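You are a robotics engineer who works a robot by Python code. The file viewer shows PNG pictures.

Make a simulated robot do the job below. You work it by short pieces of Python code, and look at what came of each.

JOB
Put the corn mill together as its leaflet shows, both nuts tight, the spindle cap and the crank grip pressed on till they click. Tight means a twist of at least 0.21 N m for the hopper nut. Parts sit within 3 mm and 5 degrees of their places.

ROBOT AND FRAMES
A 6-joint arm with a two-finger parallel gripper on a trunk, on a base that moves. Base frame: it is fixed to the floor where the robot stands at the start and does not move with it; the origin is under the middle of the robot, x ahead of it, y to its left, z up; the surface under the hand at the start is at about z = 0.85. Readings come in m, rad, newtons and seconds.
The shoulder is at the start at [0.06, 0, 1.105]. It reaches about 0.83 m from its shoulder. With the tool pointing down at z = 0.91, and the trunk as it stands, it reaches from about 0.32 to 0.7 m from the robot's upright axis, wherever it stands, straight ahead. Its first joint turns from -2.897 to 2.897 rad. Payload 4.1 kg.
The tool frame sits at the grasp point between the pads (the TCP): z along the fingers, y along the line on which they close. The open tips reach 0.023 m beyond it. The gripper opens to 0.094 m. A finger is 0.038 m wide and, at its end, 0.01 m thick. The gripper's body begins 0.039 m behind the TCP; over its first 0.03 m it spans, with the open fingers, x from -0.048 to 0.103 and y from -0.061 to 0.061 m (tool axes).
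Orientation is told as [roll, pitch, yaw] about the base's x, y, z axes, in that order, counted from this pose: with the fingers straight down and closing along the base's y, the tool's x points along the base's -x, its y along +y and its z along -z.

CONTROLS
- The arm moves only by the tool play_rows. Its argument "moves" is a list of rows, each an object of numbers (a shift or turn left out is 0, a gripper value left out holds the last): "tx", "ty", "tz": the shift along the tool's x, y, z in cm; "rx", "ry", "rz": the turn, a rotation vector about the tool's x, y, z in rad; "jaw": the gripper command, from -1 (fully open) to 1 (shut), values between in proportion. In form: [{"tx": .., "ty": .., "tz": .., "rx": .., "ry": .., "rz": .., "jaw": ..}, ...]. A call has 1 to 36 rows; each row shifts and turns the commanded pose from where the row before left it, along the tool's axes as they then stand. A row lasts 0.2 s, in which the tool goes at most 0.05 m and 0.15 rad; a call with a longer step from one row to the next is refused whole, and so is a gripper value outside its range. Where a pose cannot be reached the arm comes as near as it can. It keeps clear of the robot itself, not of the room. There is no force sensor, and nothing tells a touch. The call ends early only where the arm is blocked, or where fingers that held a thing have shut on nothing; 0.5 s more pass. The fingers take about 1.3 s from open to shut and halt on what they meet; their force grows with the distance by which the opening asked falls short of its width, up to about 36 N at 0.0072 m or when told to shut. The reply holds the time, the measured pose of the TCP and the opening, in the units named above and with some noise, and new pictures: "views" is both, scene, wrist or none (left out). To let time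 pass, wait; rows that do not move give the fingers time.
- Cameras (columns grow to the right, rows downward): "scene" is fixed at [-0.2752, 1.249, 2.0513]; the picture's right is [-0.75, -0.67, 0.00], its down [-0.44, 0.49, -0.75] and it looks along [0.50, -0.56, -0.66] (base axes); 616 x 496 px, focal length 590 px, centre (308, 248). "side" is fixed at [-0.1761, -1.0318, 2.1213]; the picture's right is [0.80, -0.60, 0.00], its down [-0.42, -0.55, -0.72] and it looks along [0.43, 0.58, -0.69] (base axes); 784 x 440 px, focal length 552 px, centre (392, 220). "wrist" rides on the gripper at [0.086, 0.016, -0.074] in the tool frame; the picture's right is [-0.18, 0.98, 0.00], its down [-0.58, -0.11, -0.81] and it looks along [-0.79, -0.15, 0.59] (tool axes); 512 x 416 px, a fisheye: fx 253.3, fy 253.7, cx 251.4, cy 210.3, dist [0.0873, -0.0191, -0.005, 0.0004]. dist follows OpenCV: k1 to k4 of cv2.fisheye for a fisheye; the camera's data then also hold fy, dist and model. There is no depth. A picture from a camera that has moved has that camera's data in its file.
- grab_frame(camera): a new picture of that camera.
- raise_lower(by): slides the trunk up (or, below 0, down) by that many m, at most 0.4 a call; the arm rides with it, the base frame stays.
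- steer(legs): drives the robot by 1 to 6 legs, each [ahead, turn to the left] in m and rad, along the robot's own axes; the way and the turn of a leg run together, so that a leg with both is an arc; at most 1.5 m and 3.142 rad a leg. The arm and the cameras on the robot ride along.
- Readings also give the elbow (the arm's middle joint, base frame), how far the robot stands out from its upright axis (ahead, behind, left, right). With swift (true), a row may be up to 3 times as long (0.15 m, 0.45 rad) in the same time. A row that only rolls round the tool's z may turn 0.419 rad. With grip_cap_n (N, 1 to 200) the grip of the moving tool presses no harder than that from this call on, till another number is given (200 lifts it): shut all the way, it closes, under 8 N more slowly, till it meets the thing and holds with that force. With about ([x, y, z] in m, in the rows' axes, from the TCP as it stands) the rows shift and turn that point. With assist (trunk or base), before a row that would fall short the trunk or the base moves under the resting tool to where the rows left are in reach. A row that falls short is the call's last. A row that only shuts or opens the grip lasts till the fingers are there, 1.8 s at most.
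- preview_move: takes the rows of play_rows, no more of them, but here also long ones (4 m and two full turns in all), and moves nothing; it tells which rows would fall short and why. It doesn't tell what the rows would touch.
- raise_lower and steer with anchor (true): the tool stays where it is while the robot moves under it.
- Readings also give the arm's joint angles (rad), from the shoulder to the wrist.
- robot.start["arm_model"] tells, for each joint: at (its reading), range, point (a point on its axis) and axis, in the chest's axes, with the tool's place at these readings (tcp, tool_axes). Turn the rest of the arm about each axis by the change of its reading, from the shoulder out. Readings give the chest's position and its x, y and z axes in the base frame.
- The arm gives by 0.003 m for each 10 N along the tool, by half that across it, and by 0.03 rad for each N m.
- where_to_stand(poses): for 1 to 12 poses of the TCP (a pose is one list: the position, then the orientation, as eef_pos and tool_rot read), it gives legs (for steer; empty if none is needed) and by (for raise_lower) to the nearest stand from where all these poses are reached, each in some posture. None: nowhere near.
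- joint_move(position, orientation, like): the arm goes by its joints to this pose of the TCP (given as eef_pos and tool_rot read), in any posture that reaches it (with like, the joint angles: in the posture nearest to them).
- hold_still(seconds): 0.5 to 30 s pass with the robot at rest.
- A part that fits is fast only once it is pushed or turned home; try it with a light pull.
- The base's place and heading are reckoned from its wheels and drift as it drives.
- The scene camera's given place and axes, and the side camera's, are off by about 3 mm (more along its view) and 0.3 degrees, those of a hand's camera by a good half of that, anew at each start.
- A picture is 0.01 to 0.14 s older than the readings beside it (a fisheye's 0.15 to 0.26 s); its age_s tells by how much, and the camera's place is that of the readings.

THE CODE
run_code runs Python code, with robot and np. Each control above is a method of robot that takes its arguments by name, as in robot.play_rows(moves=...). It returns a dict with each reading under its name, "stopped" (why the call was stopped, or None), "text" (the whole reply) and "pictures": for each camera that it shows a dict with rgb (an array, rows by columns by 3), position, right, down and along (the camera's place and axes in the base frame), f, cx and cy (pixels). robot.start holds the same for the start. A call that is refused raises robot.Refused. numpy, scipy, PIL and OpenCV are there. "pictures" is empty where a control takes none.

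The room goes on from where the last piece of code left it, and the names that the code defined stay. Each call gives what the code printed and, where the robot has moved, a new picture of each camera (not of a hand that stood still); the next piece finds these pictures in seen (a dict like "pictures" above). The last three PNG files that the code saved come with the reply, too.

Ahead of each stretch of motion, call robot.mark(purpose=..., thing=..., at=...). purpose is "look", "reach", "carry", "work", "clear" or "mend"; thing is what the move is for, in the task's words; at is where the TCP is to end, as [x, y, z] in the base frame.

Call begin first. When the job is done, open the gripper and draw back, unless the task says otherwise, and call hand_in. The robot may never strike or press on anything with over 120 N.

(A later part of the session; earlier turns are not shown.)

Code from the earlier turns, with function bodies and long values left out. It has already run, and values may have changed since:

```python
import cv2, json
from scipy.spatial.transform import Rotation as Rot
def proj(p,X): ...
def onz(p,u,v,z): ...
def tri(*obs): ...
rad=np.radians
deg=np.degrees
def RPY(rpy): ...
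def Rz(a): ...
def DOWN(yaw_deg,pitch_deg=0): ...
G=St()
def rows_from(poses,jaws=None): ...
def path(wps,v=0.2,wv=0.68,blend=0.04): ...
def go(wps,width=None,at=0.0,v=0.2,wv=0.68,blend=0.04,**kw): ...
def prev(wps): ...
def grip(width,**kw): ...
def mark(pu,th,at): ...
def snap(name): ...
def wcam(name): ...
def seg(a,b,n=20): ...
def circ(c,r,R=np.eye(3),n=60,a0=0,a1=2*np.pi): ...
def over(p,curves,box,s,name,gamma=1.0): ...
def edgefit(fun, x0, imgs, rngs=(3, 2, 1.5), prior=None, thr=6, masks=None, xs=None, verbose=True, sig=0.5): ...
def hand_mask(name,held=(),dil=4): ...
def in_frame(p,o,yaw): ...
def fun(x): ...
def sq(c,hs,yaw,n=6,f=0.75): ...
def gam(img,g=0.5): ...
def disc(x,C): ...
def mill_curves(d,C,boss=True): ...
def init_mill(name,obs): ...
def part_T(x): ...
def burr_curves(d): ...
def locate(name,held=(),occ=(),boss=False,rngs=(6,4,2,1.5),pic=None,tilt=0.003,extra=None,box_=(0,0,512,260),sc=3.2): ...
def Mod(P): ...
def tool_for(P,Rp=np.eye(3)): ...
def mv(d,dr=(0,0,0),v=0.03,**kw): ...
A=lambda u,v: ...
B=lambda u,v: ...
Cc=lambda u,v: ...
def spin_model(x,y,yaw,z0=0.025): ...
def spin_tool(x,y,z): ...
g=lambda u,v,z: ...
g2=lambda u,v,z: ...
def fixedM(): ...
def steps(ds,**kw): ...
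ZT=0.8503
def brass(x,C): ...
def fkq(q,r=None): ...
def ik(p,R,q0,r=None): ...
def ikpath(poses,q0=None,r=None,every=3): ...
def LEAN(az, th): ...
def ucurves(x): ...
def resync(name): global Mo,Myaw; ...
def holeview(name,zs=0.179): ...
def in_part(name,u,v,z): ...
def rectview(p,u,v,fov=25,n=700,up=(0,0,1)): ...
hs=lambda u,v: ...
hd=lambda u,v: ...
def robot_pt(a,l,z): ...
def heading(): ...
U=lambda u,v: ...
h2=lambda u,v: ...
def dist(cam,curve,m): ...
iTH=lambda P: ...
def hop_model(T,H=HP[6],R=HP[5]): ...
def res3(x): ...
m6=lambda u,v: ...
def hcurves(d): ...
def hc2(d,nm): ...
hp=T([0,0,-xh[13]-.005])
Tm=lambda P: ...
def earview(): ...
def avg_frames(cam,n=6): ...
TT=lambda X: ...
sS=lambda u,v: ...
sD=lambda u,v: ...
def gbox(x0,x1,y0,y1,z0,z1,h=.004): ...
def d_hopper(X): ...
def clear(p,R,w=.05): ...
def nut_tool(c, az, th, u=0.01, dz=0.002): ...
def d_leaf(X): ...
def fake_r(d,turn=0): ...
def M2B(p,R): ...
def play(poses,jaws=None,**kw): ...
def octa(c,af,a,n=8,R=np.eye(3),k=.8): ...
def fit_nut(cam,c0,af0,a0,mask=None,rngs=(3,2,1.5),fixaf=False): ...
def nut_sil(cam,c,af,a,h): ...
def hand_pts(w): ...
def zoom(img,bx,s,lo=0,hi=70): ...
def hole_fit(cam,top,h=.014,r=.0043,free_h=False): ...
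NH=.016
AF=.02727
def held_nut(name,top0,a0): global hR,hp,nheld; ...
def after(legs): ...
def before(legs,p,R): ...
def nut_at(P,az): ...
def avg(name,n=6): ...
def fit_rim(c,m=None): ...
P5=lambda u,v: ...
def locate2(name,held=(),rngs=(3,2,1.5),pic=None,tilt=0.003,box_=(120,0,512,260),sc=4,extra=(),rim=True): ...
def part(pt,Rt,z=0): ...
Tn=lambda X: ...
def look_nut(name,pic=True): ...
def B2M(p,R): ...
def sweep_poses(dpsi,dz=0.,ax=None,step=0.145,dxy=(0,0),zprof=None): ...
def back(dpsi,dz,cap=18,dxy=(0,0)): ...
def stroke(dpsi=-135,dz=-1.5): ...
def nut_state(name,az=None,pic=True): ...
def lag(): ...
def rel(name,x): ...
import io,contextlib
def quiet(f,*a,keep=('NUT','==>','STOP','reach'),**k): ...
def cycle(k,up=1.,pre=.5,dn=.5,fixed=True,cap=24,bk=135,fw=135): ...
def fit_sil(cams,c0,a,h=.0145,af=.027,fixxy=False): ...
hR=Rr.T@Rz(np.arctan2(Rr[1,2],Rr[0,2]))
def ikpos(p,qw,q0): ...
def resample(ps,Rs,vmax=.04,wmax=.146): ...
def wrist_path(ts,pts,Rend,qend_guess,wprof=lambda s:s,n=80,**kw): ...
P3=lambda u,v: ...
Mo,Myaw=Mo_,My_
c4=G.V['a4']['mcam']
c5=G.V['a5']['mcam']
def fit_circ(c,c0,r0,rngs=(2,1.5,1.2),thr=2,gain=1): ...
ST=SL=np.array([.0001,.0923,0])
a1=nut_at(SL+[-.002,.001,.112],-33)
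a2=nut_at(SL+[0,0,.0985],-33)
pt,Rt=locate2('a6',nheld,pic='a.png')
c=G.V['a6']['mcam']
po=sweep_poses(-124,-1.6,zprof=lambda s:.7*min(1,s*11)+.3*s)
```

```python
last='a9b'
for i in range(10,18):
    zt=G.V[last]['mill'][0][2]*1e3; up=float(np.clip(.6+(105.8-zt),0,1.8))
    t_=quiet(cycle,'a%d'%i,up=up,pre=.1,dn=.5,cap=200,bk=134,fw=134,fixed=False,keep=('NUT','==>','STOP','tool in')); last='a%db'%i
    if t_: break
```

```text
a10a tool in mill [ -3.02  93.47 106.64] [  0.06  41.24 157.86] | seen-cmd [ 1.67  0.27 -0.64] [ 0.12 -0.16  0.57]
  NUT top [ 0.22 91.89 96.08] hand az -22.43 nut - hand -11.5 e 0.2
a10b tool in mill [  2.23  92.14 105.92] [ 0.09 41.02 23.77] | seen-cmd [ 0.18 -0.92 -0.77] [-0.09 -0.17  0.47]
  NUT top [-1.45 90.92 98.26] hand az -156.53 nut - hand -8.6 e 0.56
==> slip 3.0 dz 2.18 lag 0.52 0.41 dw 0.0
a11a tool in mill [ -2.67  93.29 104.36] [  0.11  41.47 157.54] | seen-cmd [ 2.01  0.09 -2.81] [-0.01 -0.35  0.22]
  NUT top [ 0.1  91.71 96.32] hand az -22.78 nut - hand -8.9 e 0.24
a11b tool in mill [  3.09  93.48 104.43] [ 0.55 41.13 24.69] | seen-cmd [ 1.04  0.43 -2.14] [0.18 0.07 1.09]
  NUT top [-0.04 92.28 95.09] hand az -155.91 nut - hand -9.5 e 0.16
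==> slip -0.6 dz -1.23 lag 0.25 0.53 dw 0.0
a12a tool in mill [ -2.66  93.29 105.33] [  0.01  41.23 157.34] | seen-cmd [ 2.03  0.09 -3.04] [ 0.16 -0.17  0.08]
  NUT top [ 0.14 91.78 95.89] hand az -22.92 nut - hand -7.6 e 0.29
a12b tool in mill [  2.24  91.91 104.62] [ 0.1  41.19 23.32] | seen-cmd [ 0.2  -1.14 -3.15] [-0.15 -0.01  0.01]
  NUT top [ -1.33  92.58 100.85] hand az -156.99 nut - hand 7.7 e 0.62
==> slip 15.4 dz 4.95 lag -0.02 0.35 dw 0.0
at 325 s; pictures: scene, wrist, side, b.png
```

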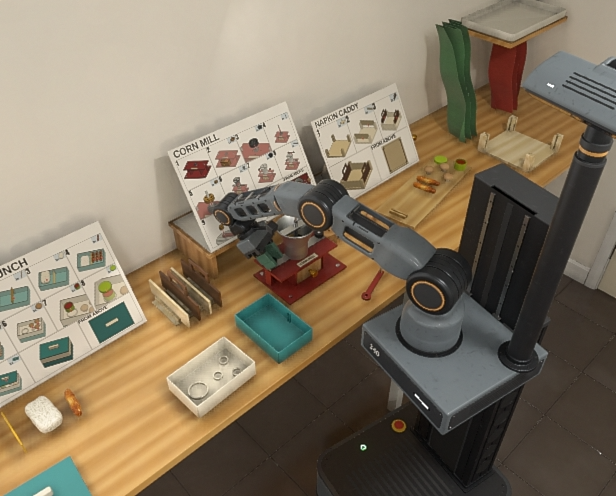

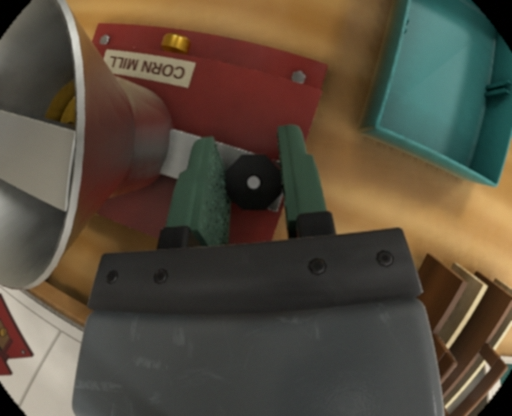

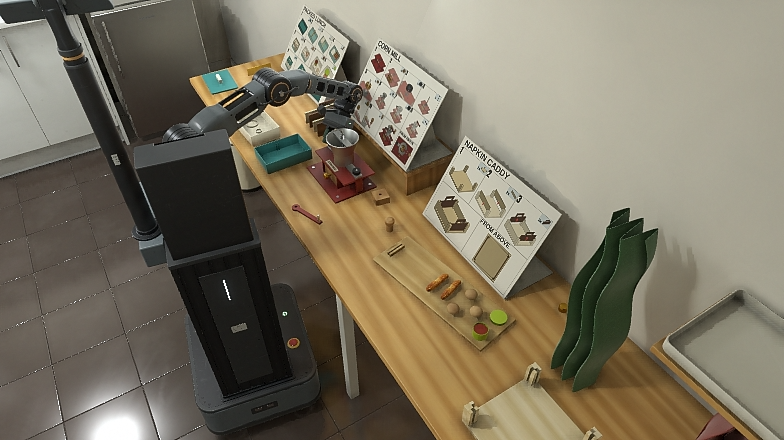

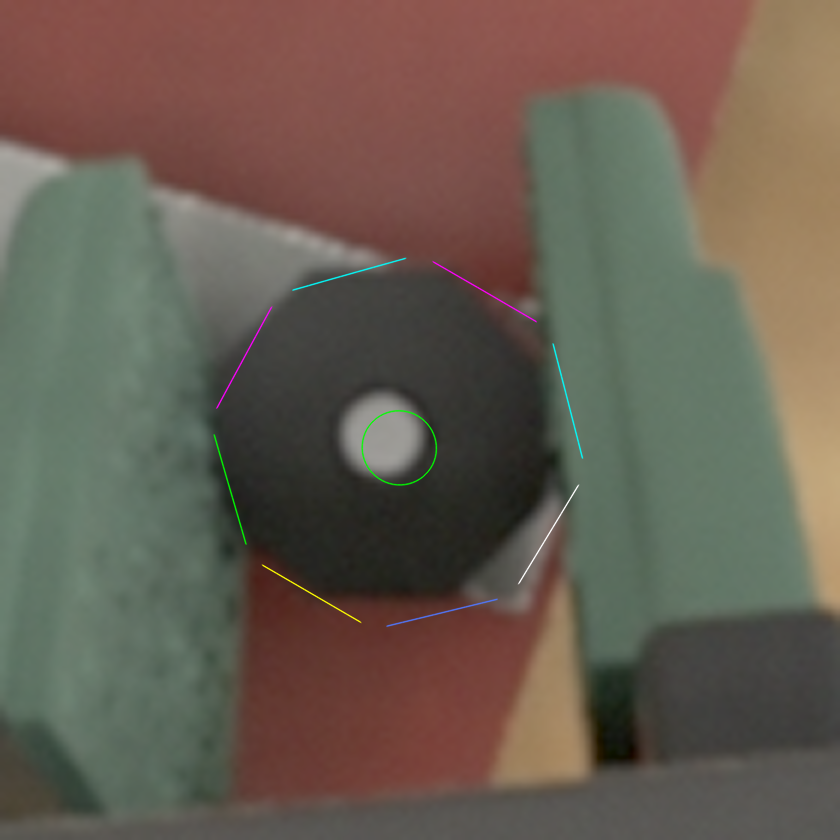

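```python
def stud_px(img,u0=254,v0=181):
    g=img.astype(np.float32).mean(2); d=cv2.GaussianBlur(g,(0,0),3.5)-cv2.GaussianBlur(g,(0,0),7); w=d[v0-10:v0+11,u0-10:u0+11]; v,u=np.unravel_index(w.argmax(),w.shape); u+=u0-10; v+=v0-10
    p=g[v-10:v+11,u-10:u+11]; m=np.clip((p-p.min())/(p.max()-p.min())-.4,0,.2); yy,xx=np.mgrid[-10:11,-10:11]; return u+.5+(m*xx).sum()/m.sum(),v+.5+(m*yy).sum()/m.sum()
def nut_state(name,az=None,pic=True,new=True):
    global Mo
    if new: snap(name)
    u,v=stud_px(G.V[name]['rgb']); c0=in_frame(wcam(name),Mo,Myaw); d=onz(c0,u,v,.091)-[ST[0],ST[1],.091]; Mo_=Mo.copy(); Mo=Mo+Rz(Myaw)@d
    with contextlib.redirect_stdout(io.StringIO()): pt,Rt=locate2(name,nheld,rngs=(3,2,1.5))
    Mo=Mo_; print(name,'tool in mill',(pt*1e3).round(2),'seen-cmd',((pt-B2M(*G.V[name]['cmd'])[0])*1e3).round(2),deg(Rot.from_matrix(Rt@B2M(*G.V[name]['cmd'])[1].T).as_rotvec()).round(2))
    c=G.V[name]['mcam']; R=Rt@hR; a=np.arctan2(R[1,0],R[0,0]); m=hand_mask(name,dil=1); best=None
    for da in (0,-11,11,22):
        f=lambda x:octa(x[:3],AF,x[3]); x=edgefit(lambda x:[[proj(c,X) for X in f(x)]],[*onz(c,u,v,.0945),a+rad(da)],[c['rgb']],rngs=(2.5,2,1.5),masks=[m],thr=3,verbose=False)
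        mm,nr,ok=G.Ms[0]; e=np.abs(((np.vstack([proj(c,X) for X in f(x)])-mm)*nr).sum(1)[ok]).mean()
        if best is None or e<best[0]: best=(e,x)
    x=best[1]; print('  NUT top',(x[:3]*1e3).round(2),'hand az',deg(a).round(2),'nut - hand',((deg(x[3]-a)+22.5)%45-22.5).round(1),'abs',(deg(x[3])%45).round(1),'e',round(best[0],2))
    if pic: over(c,octa(x[:3],AF,x[3])+[circ([ST[0],ST[1],.091],.0031)],(190,110,330,250),6,'b.png',gamma=.6)
    return x
for k in ('a10b','a12a','a12b'): x=nut_state(k,new=False)
last='a12b'
if abs(rel('a12b',x)+7.6)<4:
  for i in range(13,19):
    t_=quiet(cycle,'a%d'%i,up=.3 if i<16 else .6,pre=.1,dn=.5,cap=200,bk=134,fw=134,fixed=False,keep=('NUT','==>','STOP','tool in')); last='a%db'%i
    if t_: break
```

```text
a10b tool in mill [  3.37  94.05 110.21] seen-cmd [1.33 0.99 3.53] [-0.09 -0.19  0.43]
  NUT top [ 0.08 92.69 99.51] hand az -156.57 nut - hand -11.2 abs 12.2 e 0.16
a12a tool in mill [ -2.54  93.29 105.  ] seen-cmd [ 2.14  0.09 -3.37] [ 0.16 -0.16  0.15]
  NUT top [ 0.3  91.76 95.83] hand az -22.86 nut - hand -8.2 abs 13.9 e 0.27
a12b tool in mill [  3.61  93.87 109.03] seen-cmd [1.56 0.82 1.26] [-0.15 -0.01 -0.14]
  NUT top [ 0.66 92.66 99.01] hand az -157.14 nut - hand -8.0 abs 14.9 e 0.14
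a13a tool in mill [ -3.02  93.7  104.4 ] seen-cmd [ 1.66  0.5  -3.67] [-0.19  0.35  0.33]
  NUT top [ 0.31 91.93 94.51] hand az -22.67 nut - hand -7.0 abs 15.3 e 0.2
a13b tool in mill [  3.59  93.92 104.59] seen-cmd [ 1.55  0.87 -2.88] [0.22 0.03 1.06]
  NUT top [-0.05 92.35 94.23] hand az -155.94 nut - hand -7.0 abs 17.1 e 0.19
==> slip 0.0 dz -0.27 lag 0.28 0.24 dw 0.0
a14a tool in mill [ -5.41  94.48 104.55] seen-cmd [-0.73  1.28 -3.22] [0.07 0.17 0.6 ]
  NUT top [ 0.15 91.85 94.31] hand az -22.4 nut - hand -5.7 abs 16.9 e 0.24
a14b tool in mill [  5.46  94.91 104.31] seen-cmd [ 3.41  1.85 -2.86] [-0.02 -0.23  0.7 ]
  NUT top [-0.16 92.46 93.45] hand az -156.3 nut - hand -6.0 abs 17.7 e 0.15
==> slip -0.3 dz -0.86 lag 0.54 0.68 dw 0.0
a15a tool in mill [ -6.5   94.97 104.22] seen-cmd [-1.82  1.77 -3.25] [0.14 0.2  0.56]
  NUT top [ 0.13 91.84 93.65] hand az -22.44 nut - hand -4.9 abs 17.6 e 0.23
a15b tool in mill [  7.    95.57 108.19] seen-cmd [4.96 2.52 1.32] [ 0.27 -0.9   0.22]
  NUT top [ 0.26 92.7  97.05] hand az -156.78 nut - hand -6.5 abs 16.7 e 0.16
==> slip -1.6 dz 3.4 lag 0.41 0.71 dw -0.1
at 354 s; pictures: scene, wrist, side, b.png
```

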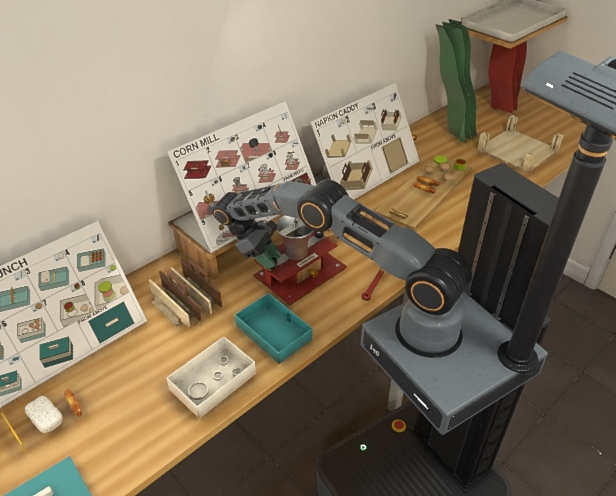

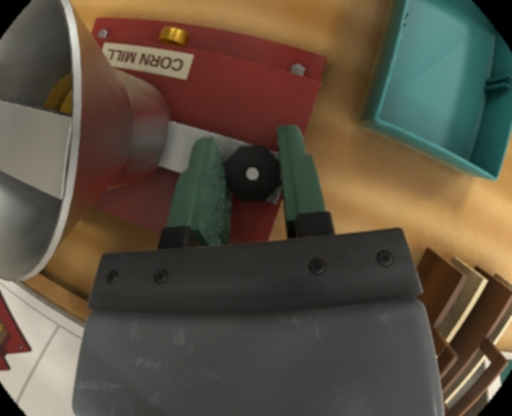

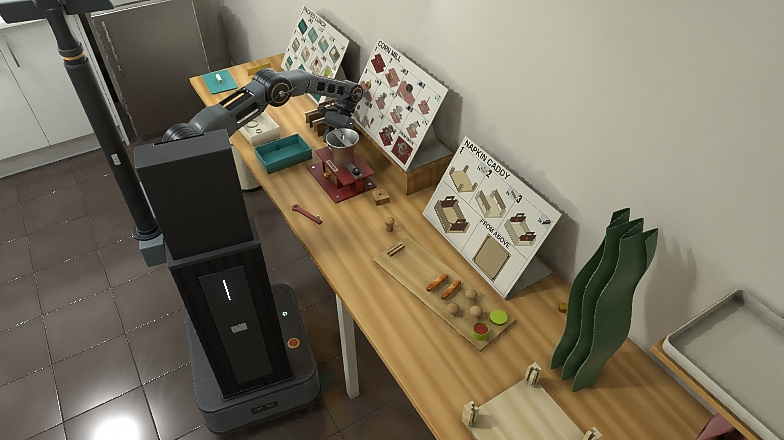

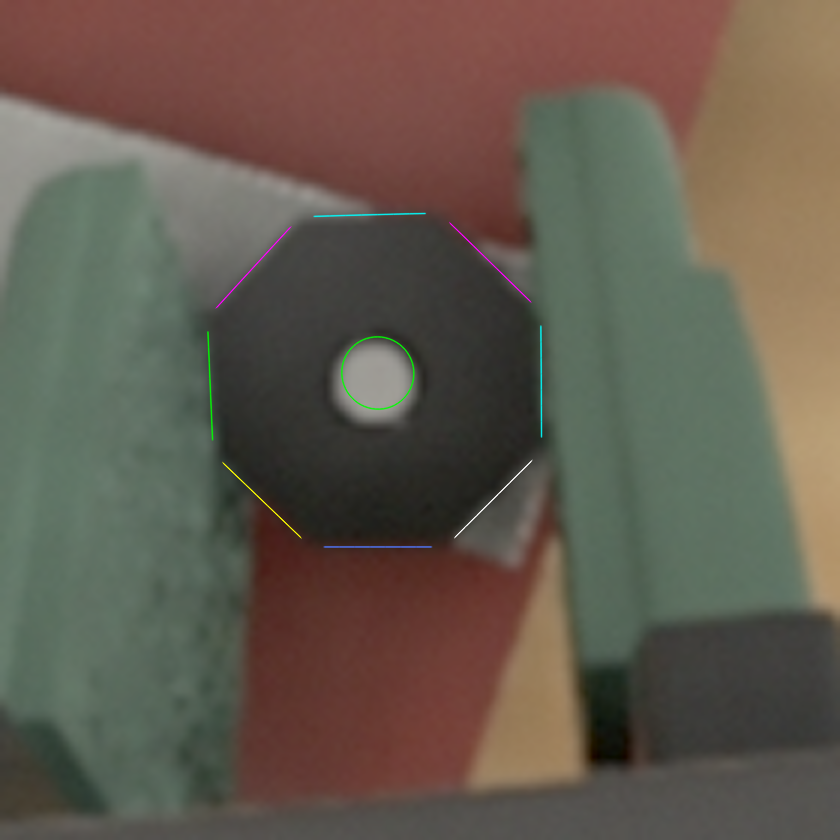

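```python
dxy=np.array([-.92,.39])*2.5
back(134,-1.2,cap=200,dxy=dxy); hp=hp-G.R.T@(Rz(Myaw)@np.r_[dxy,0]*1e-3)
x0=nut_state('a16a',pic=False)
po=sweep_poses(-134,-.5); play(po+[po[-1]]); x1=nut_state('a16b'); print(lag())
```

```text
t 358.8 pos [0.6286 0.3964 0.9517] rpy [  0.4   40.45 152.35] w 0.0288 | err mm [-4.4  2.8 -3.8] deg [0.24 0.65 0.18] | fk-meas [1.2 0.1 1.3]
   q [  60.8   38.3    0.   117.3 -107.    26.6  -37.8] base [0.1319, 0.3044, 1.295] trunk [-0.585, 0.005]  
a16a cam in tool [ 0.0853  0.0162 -0.0751] [-38.64 -46.92  92.44]
a16a tool in mill [ -9.03  96.18 102.19] seen-cmd [-2.04  2.01 -3.48] [0.18 0.58 0.3 ]
  NUT top [ 0.16 92.   93.3 ] hand az -22.7 nut - hand -4.4 abs 17.9 e 0.19
t 362.7 pos [0.6467 0.3939 0.9535] rpy [ 0.11 40.79 19.25] w 0.028 | err mm [ 2.5  1.5 -1.5] deg [-0.01 -0.37  1.27] | fk-meas [-0.7  0.4  0.2]
   q [ 67.3  70.3   0.   50.1  -8.3  99.6 -11.1] base [0.1319, 0.3045, 1.295] trunk [-0.585, 0.005]  
a16b cam in tool [ 0.0863  0.018  -0.0737] [-38.83 -46.9   92.23]
a16b tool in mill [  6.82  95.62 104.25] seen-cmd [ 2.48  1.59 -0.92] [-0.01 -0.2   2.13]
  NUT top [-0.13 92.47 93.3 ] hand az -154.87 nut - hand -22.2 abs 2.9 e 0.17
1.268200028550712
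at 363 s; pictures: scene, wrist, side, b.png
```

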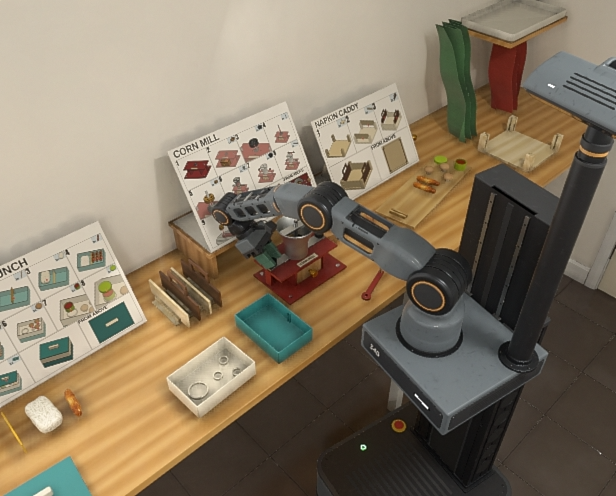

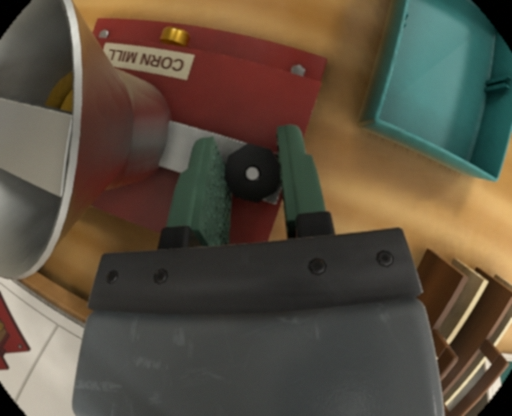

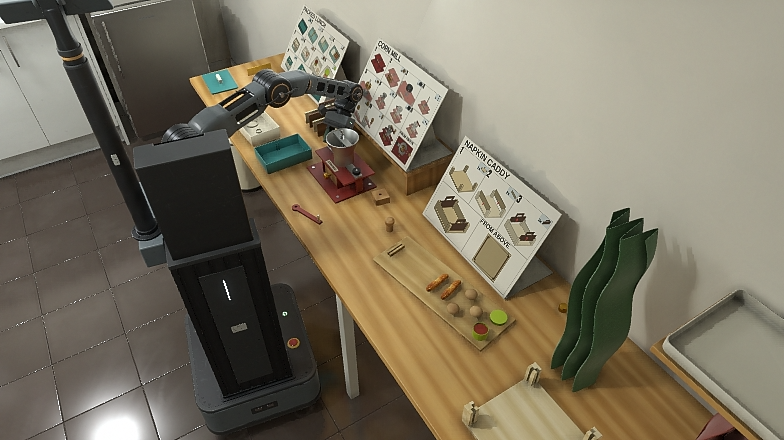

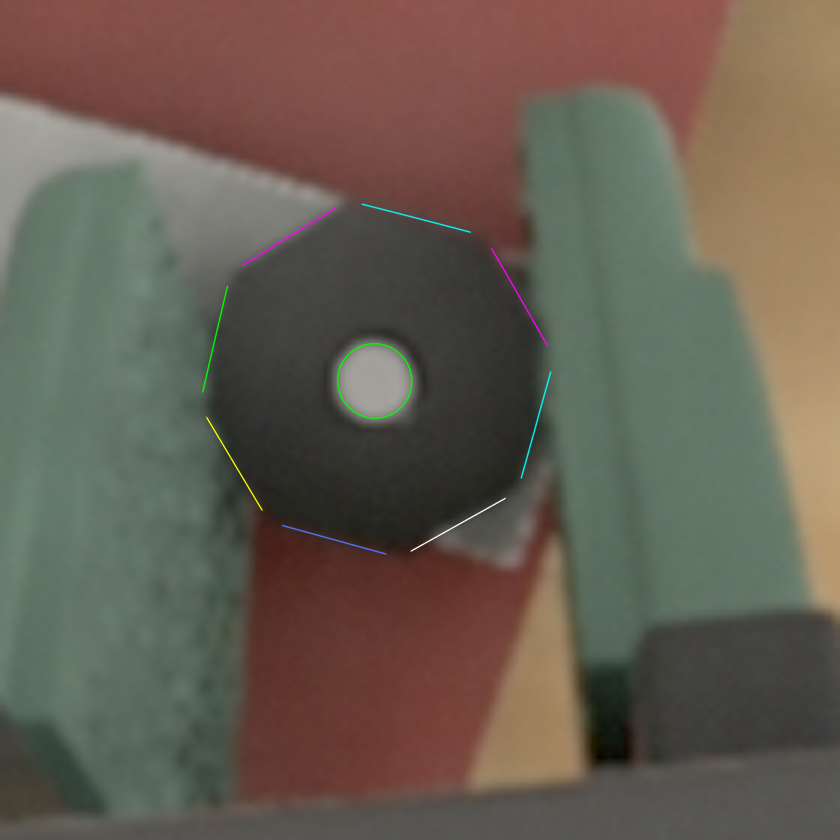

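```python
mark('clear','hopper nut',G.p+Rz(Myaw)@[-.01,.03,.05])
grip(.05); x=nut_state('a17',pic=False)
over(c4,[],(65,0,165,160),9,'a.png',gamma=.8)
print(c4['position'])
print('hub',onz(c4,427/3.2,35/3.2,.007),tri((c4,427/3.2,35/3.2),(c5,1550/3.2,638/3.2)),tri((c4,427/3.2,35/3.2),(G.V['a6']['mcam'],120+1502/4,970/4)))
print('pin',tri((c4,246/3.2,470/3.2),(G.V['n5']['mcam'],424/3.2,204/3.2)))
```

```text
t 363.6 pos [0.6462 0.3947 0.95  ] rpy [-0.29 40.91 18.28] w 0.0498 | err mm [ 2.   2.3 -5. ] deg [-0.34 -0.35  0.56] | fk-meas [0.2 0.1 1.3]
   q [ 67.4  70.8   0.   49.5  -8.   99.9 -10.4] base [0.1319, 0.3044, 1.295] trunk [-0.585, 0.005]  
a17 cam in tool [ 0.0863  0.0161 -0.0756] [-38.77 -46.67  92.41]
a17 tool in mill [  6.92  95.9  101.64] seen-cmd [ 2.58  1.86 -3.53] [-0.33 -0.14  0.65]
  NUT top [-0.34 92.47 93.12] hand az -156.35 nut - hand -21.4 abs 2.2 e 0.17
[-0.2073 -0.0279  0.2092]
hub [-0.2244 -0.0661  0.007 ] (array([-0.2247, -0.0656,  0.0074]), array([0.0005, 0.0005])) (array([-0.2245, -0.0656,  0.0082]), array([0.0003, 0.0003]))
pin (array([-0.1881, -0.1678,  0.0312]), array([0.0003, 0.0003]))
at 364 s; pictures: scene, wrist, side, a.png
```

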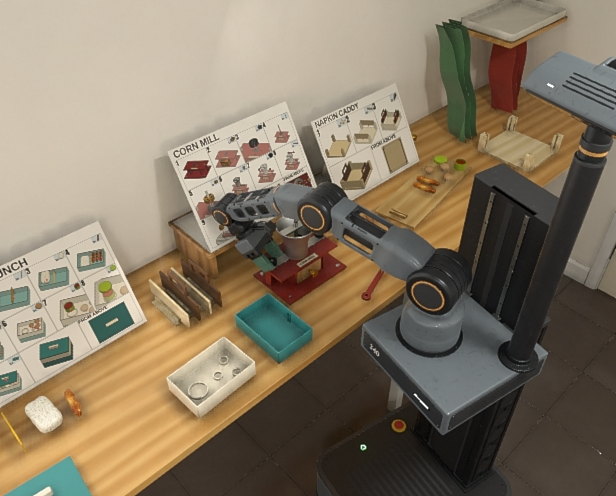

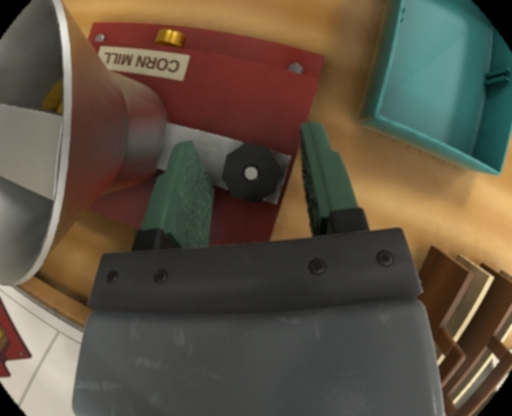

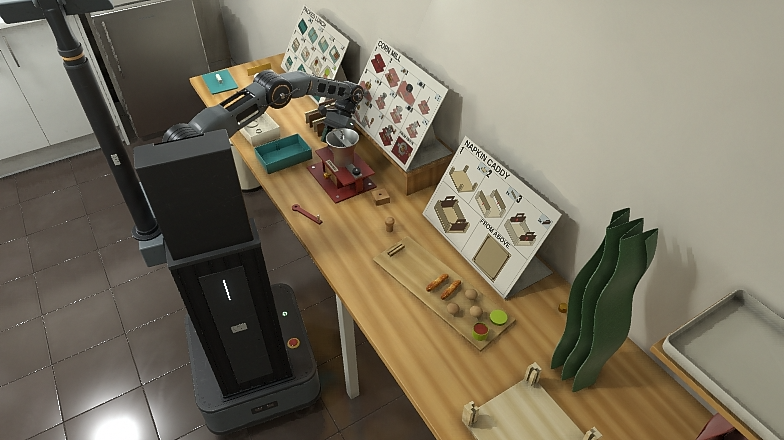

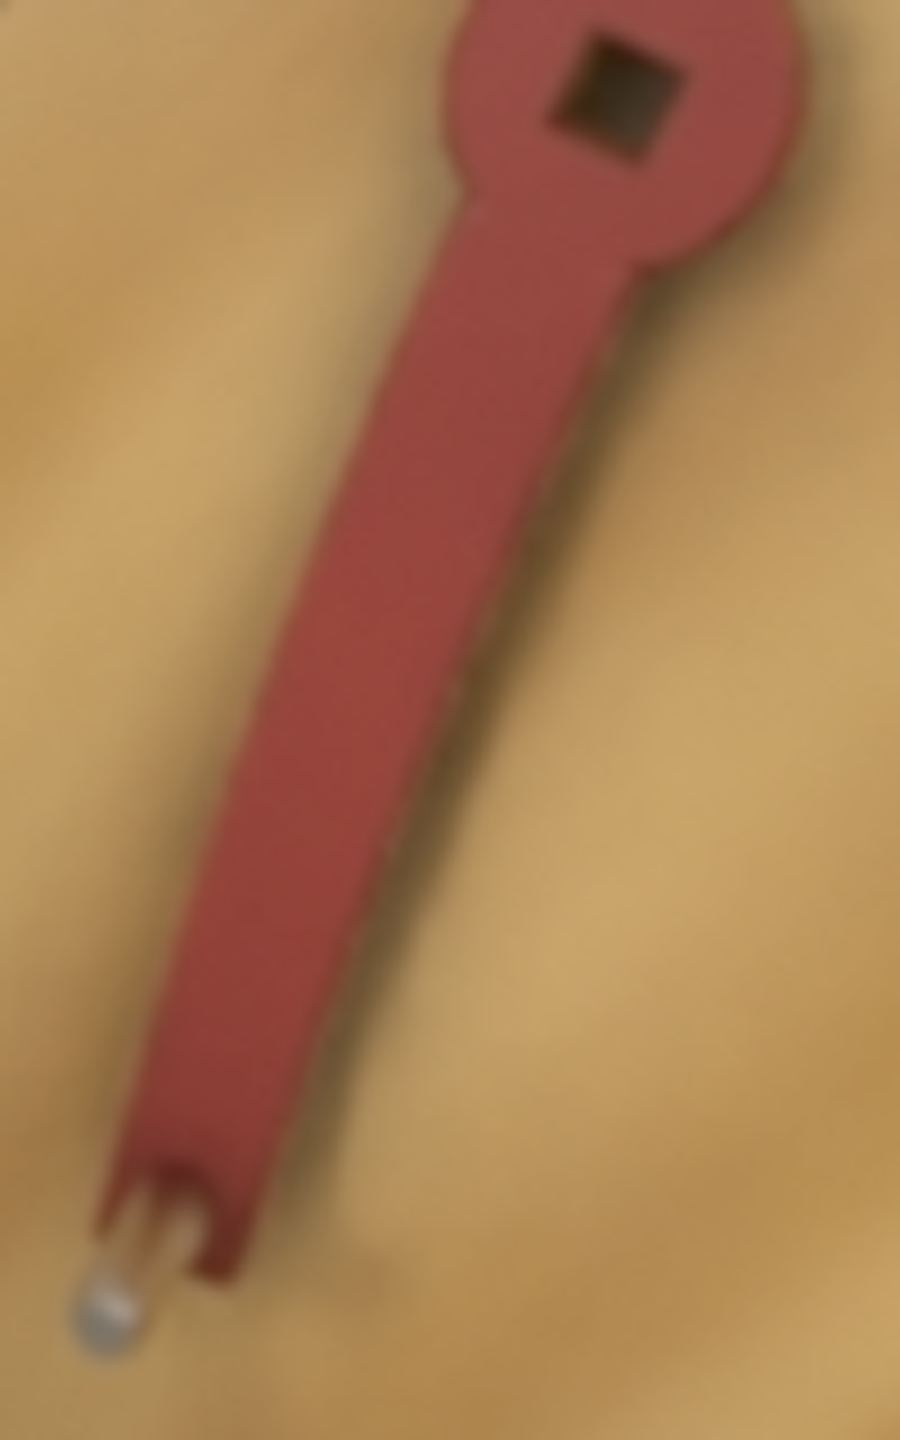

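```python
G.p=G.p+np.array([2.0,1.9,-4.2])*1e-3; G.R=RPY(G.r['tool_rot'])
def crank_cv(W=.0135,Rh=.014,S=.0088,L=.115,T=.008,near=None):
    a=np.arcsin(W/2/Rh)+.12
    cv=[seg([.016,s*W/2,T],[L-.02,s*W/2,T],30) for s in (1,-1)]+[circ([0,0,T],Rh,a0=a,a1=2*np.pi-a,n=40)]
    for k in range(4): cv.append(seg([S/2,-S*.32,T],[S/2,S*.32,T],6)@Rz(k*np.pi/2).T)
    return cv
f=lambda x:[np.array([x[0],x[1],0])+X@Rz(x[2]).T for X in crank_cv(x[3],x[4],x[5])]
xc=edgefit(lambda x:[[proj(c4,X) for X in f(x)]],[-.2245,-.0658,np.arctan2(-.1022,.0364),.0135,.014,.0088],[c4['rgb']],rngs=(3,2,1.5)); print(xc*1e3,deg(xc[2]))
over(c4,f(xc),(65,0,165,160),7,'a.png',gamma=.8)
CH=Mod(np.array([xc[0],xc[1],0])); CH[2]=ZT; CA=xc[2]+Myaw; CD=.046
pC=CH+Rz(CA)@[CD,0,.0242]; RC=DOWN(float(deg(CA))); print(pC,deg(CA))
pm,_=B2M(G.p,G.R)
w1=[(Mod(pm+[.0,.006,.012]),None,.06),(Mod(pm+[-.002,.012,.035]),None,.1),(Mod(pm+[-.015,.035,.06]),LEAN(-168,34),.15)]
po=path(w1,blend=.02); print([(min(v[0] for v in clear(*B2M(*q),w=.05).values()),min(v[1] for v in clear(*B2M(*q),w=.05).values())) for q in po])
w2=[(Mod(np.array([-.10,.10,.165])),LEAN(-195,22)),(Mod(np.array([-.185,-.04,.12])),LEAN(-238,6)),(pC+[0,0,.04],RC)]
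po=path(w1+w2); print([min(v[0] for v in clear(*B2M(*q),w=.05).values()) for q in po]); ikpath(po); prev(w1+w2+[(pC,RC)])
```

```text
n [103] rms 0.25
[ -224.6559   -65.8743 -1221.3913    15.1354    13.6122     8.2982] -69.98056464567037
[0.413  0.21   0.8745] -75.32014731002432
[(14, 17), (13, 23), (18, 35), (25, 62), (33, 77)]
[14, 13, 15, 22, 30, 25, 22, 27, 25, 23, 25, 35, 49, 63, 82, 106, 122, 127]
0 [0.646 0.396 0.954] [ 67.  70.   0.  50.  -8. 100. -10.] 0.0
3 [0.639 0.418 0.997] [66. 62.  0. 57. -4. 98. -6.] 0.0
6 [0.578 0.417 1.013] [68. 42.  0. 89.  4. 76.  8.] 0.0
9 [0.517 0.376 1.004] [ 75.  29.   0. 112.   8.  56.  19.] 0.0
12 [0.468 0.311 0.982] [ 86.  23.   0. 127.   8.  39.  29.] 0.0
15 [0.425 0.237 0.937] [ 99.  26.   0. 135.   4.  21.  39.] 0.0
17 [0.413 0.21  0.914] [103.  30.   0. 135.   0.  15.  46.] 0.0
every row is in reach
at 364 s; pictures: scene, wrist, side, a.png
```

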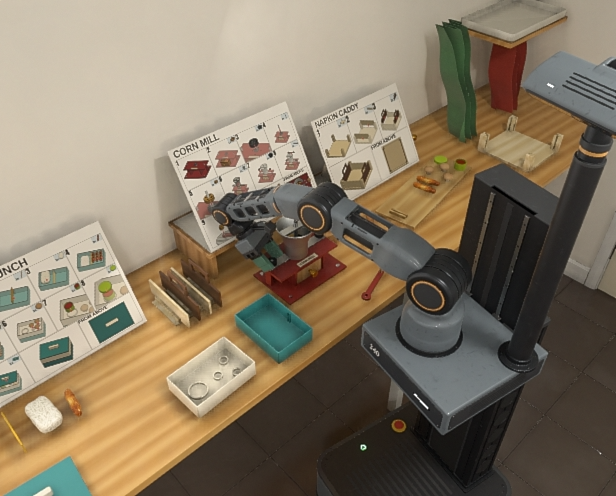

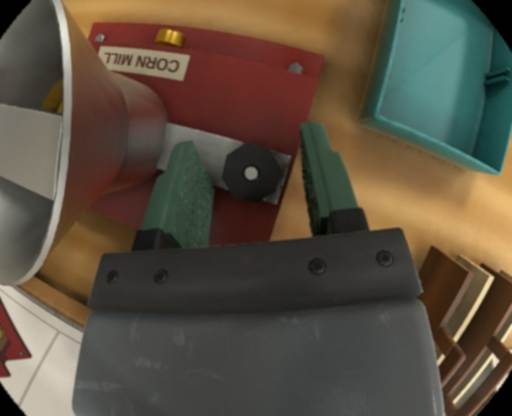

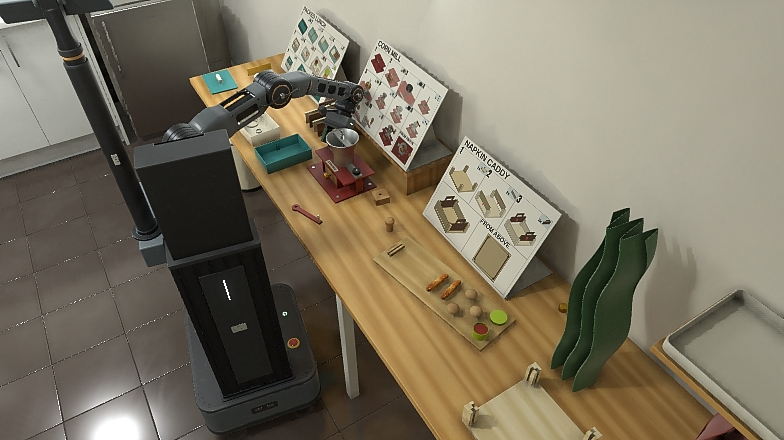

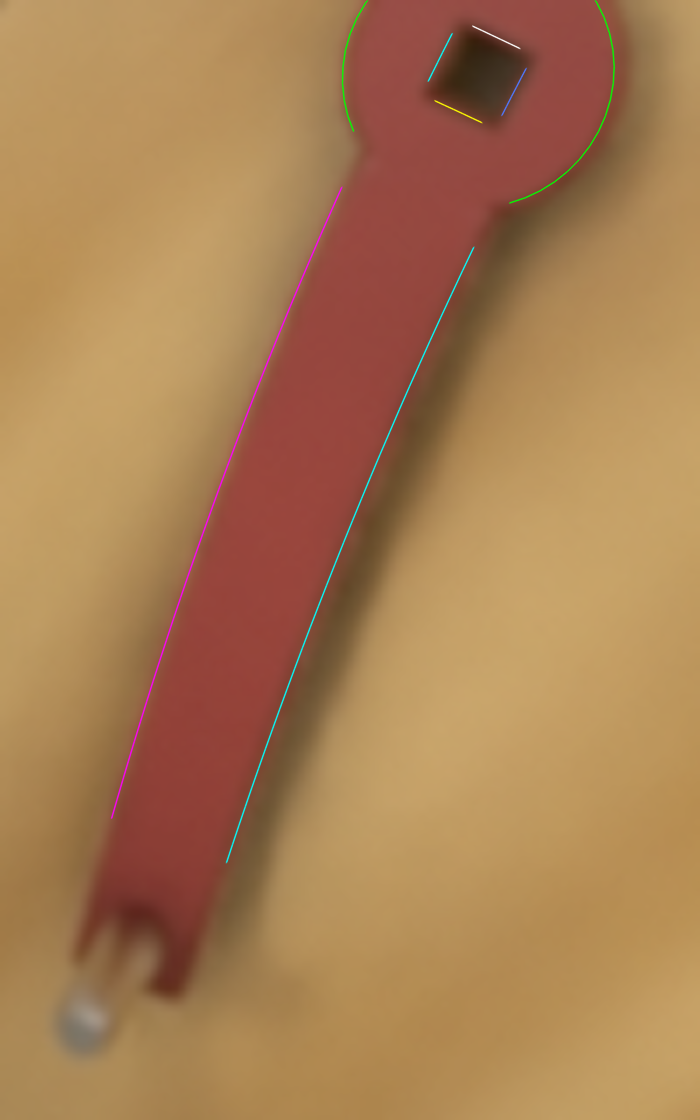

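```python
go(w1[:2],blend=.02)
mark('reach','crank',pC)
go(w1[2:]+w2,width=.04,at=.3)
snap('c1'); avg('c1',4); c=wcam('c1'); m=hand_mask('c1')
f=lambda x:[np.array([x[0],x[1],ZT])+X@Rz(x[2]).T for X in crank_cv(.0151,.0142,.0084)]
xc=edgefit(lambda x:[[proj(c,X) for X in f(x)]],[*CH[:2],CA],[c['rgb']],rngs=(6,4,2,1.5),masks=[m]); print((xc[:2]-CH[:2])*1e3,deg(xc[2]-CA))
over(c,f(xc),(130,0,380,200),5,'a.png',gamma=.8)
```

```text
t 364.8 pos [0.6447 0.407  0.9833] rpy [ 0.46 41.31 18.51] w 0.0501 | err mm [-0.6  0.6 -2.5] deg [ 0.41  0.56 -0.26] | fk-meas [-1.2  0.4  0.2]
   q [ 66.3  67.1   0.   51.1  -6.9 102.6  -9.7] base [0.1319, 0.3044, 1.295] trunk [-0.585, 0.005]  
t 368.5 pos [0.4107 0.2104 0.913 ] rpy [ -0.17   0.69 -75.57] w 0.04 | err mm [-2.3  0.4 -1.5] deg [ 0.62  0.34 -0.25] | fk-meas [-0.2  1.  -0. ]
   q [103.6  30.2   0.  135.4   1.6  15.   44.4] base [0.1319, 0.3045, 1.295] trunk [-0.585, 0.005]  
c1 cam in tool [ 0.0881  0.0163 -0.0742] [-38.88 -46.74  92.4 ]
n [122] rms 0.28
[ 2.241  -2.4022] -0.6282420493497224
at 368 s; pictures: scene, wrist, side, a.png
```

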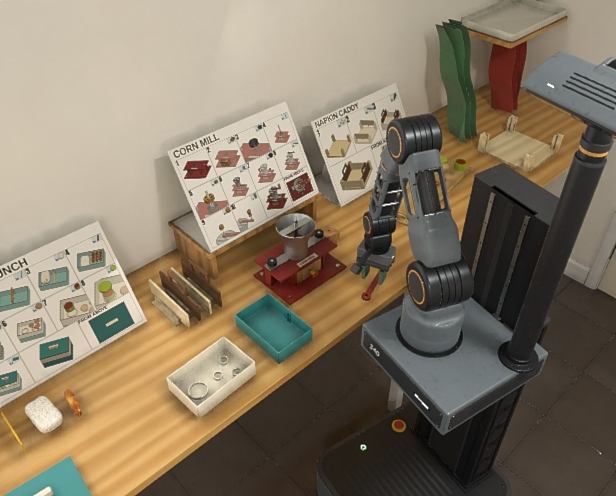

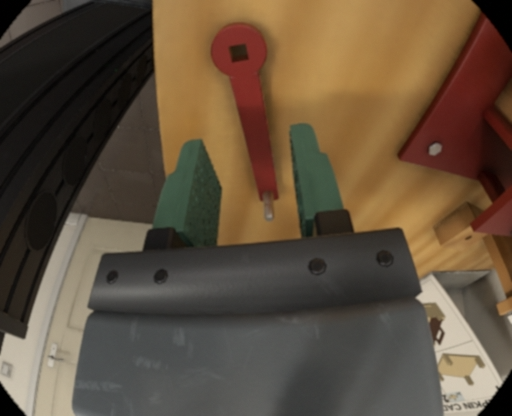

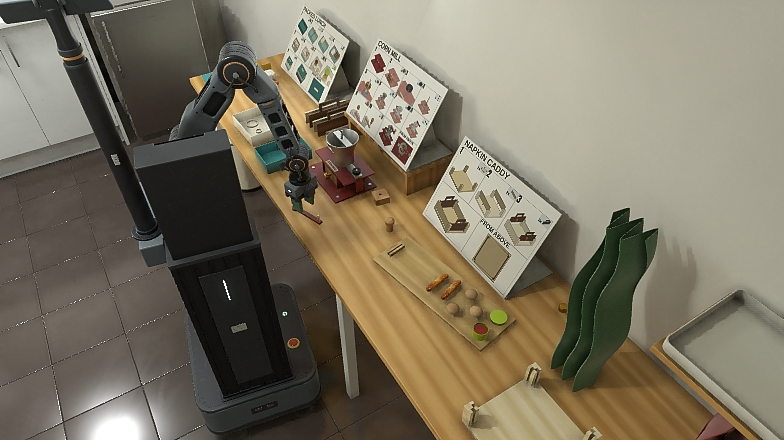

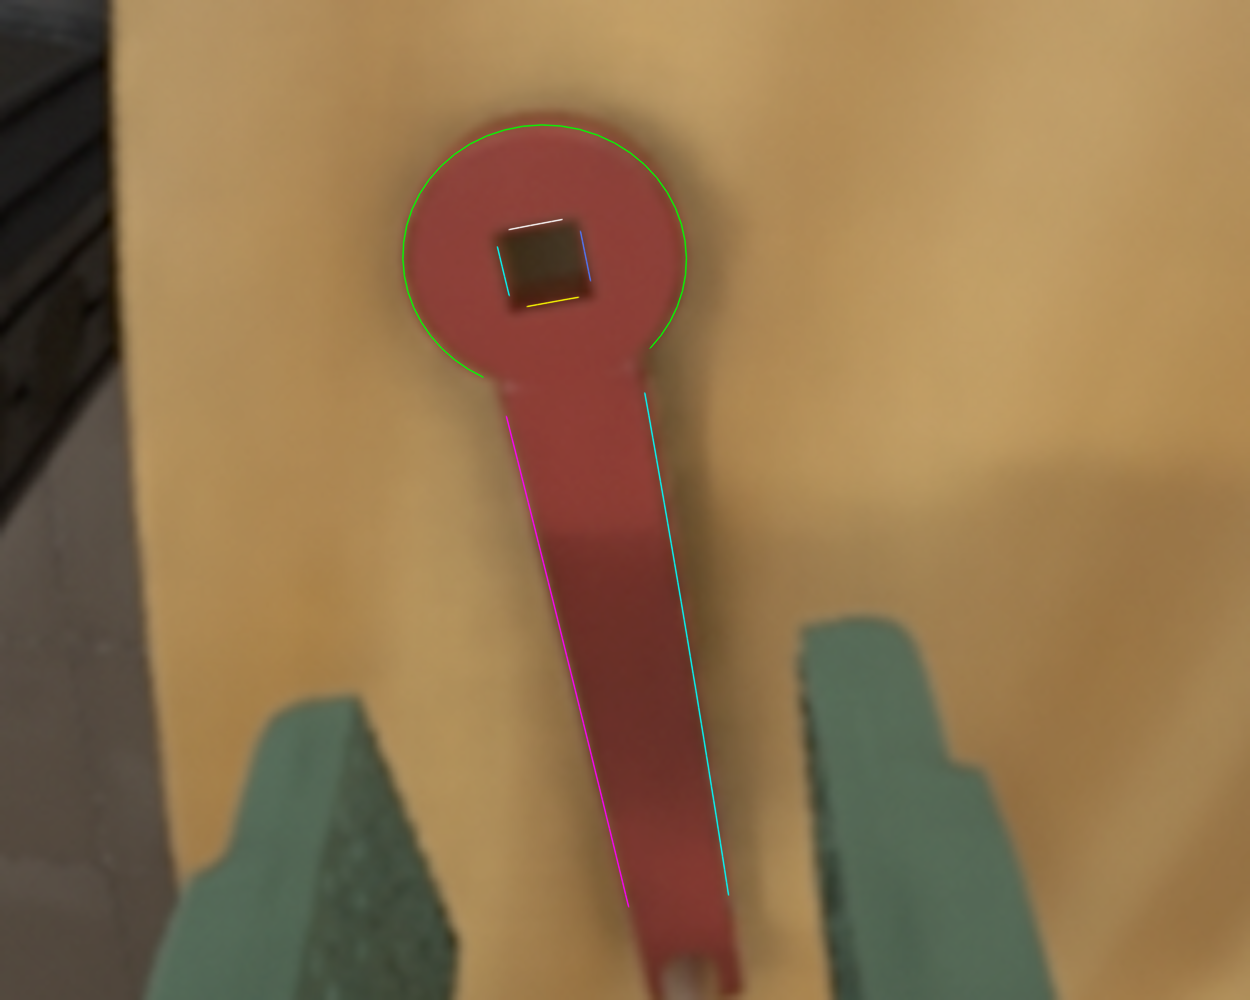

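```python
G.p=G.p+np.array([-1.5,.5,-1.7])*1e-3; G.R=Rot.from_rotvec(rad([.52,.25,-.25])).as_matrix()@G.R; G.V['c1']['cmd']=(G.p.copy(),G.R.copy())
def fit_crank(name,x0,rngs=(6,4,2,1.5),free=False):
    c=wcam(name); m=hand_mask(name,dil=3)
    def f(x):
        cv=crank_cv(.0151,.0142,.0084); h=cv.pop(2); cv+=[h[:11],h[-11:]]
        R=Rz(x[2])@Rot.from_euler('xy',[x[4],x[5]]).as_matrix(); return [np.array([x[0],x[1],ZT+x[3]])+X@R.T for X in cv]
    sg=np.array([.002,.02,.03]) if free else np.array([.001,1e-4,1e-4])
    x=edgefit(lambda x:[[proj(c,X) for X in f(x)]],np.r_[x0,np.zeros(6-len(x0))],[c['rgb']],rngs=rngs,masks=[m],prior=lambda x:x[3:]/sg*.3,thr=4)
    print('crank',(x[:2]*1e3).round(2),deg(x[2]).round(2),'dz',(x[3]*1e3).round(2),'tilt',deg(x[4:]).round(2),'sd',(G.sd*1e3).round(2)); return x,f(x)
xc,cv=fit_crank('c1',[*CH[:2],CA]); CH[:2]=xc[:2]; CA=xc[2]
pC=CH+Rz(CA)@[CD,0,.0238]; RC=DOWN(float(deg(CA)))
go([(pC+[0,0,.015],RC,.08),(pC,RC,.035)],blend=.02,width=.034)
snap('c2'); xc2,cv=fit_crank('c2',xc[:3]); over(wcam('c2'),cv,(130,20,380,250),5,'a.png',gamma=.8)
```

```text
n [105] rms 0.23
crank [402.13 252.92] -75.9 dz -0.11 tilt [ 0. -0.] sd [0.02 0.09 0.53 0.23 0.08 0.08]
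t 370.0 pos [0.4132 0.2085 0.873 ] rpy [ -0.4    0.06 -76.15] w 0.034 | err mm [-0.1  0.2 -1.1] deg [-0.04  0.4  -0.24] | fk-meas [-0.9  0.4  0.9]
   q [103.5  38.3   0.  132.9  -1.5   9.1  47.9] base [0.1319, 0.3045, 1.295] trunk [-0.585, 0.005]  
c2 cam in tool [ 0.0879  0.0152 -0.0758] [-38.88 -46.77  92.3 ]
n [104] rms 0.33
crank [403.01 253.44] -76.53 dz -0.34 tilt [0. 0.] sd [0.03 0.1  0.65 0.19 0.11 0.11]
at 370 s; pictures: scene, wrist, side, a.png
```

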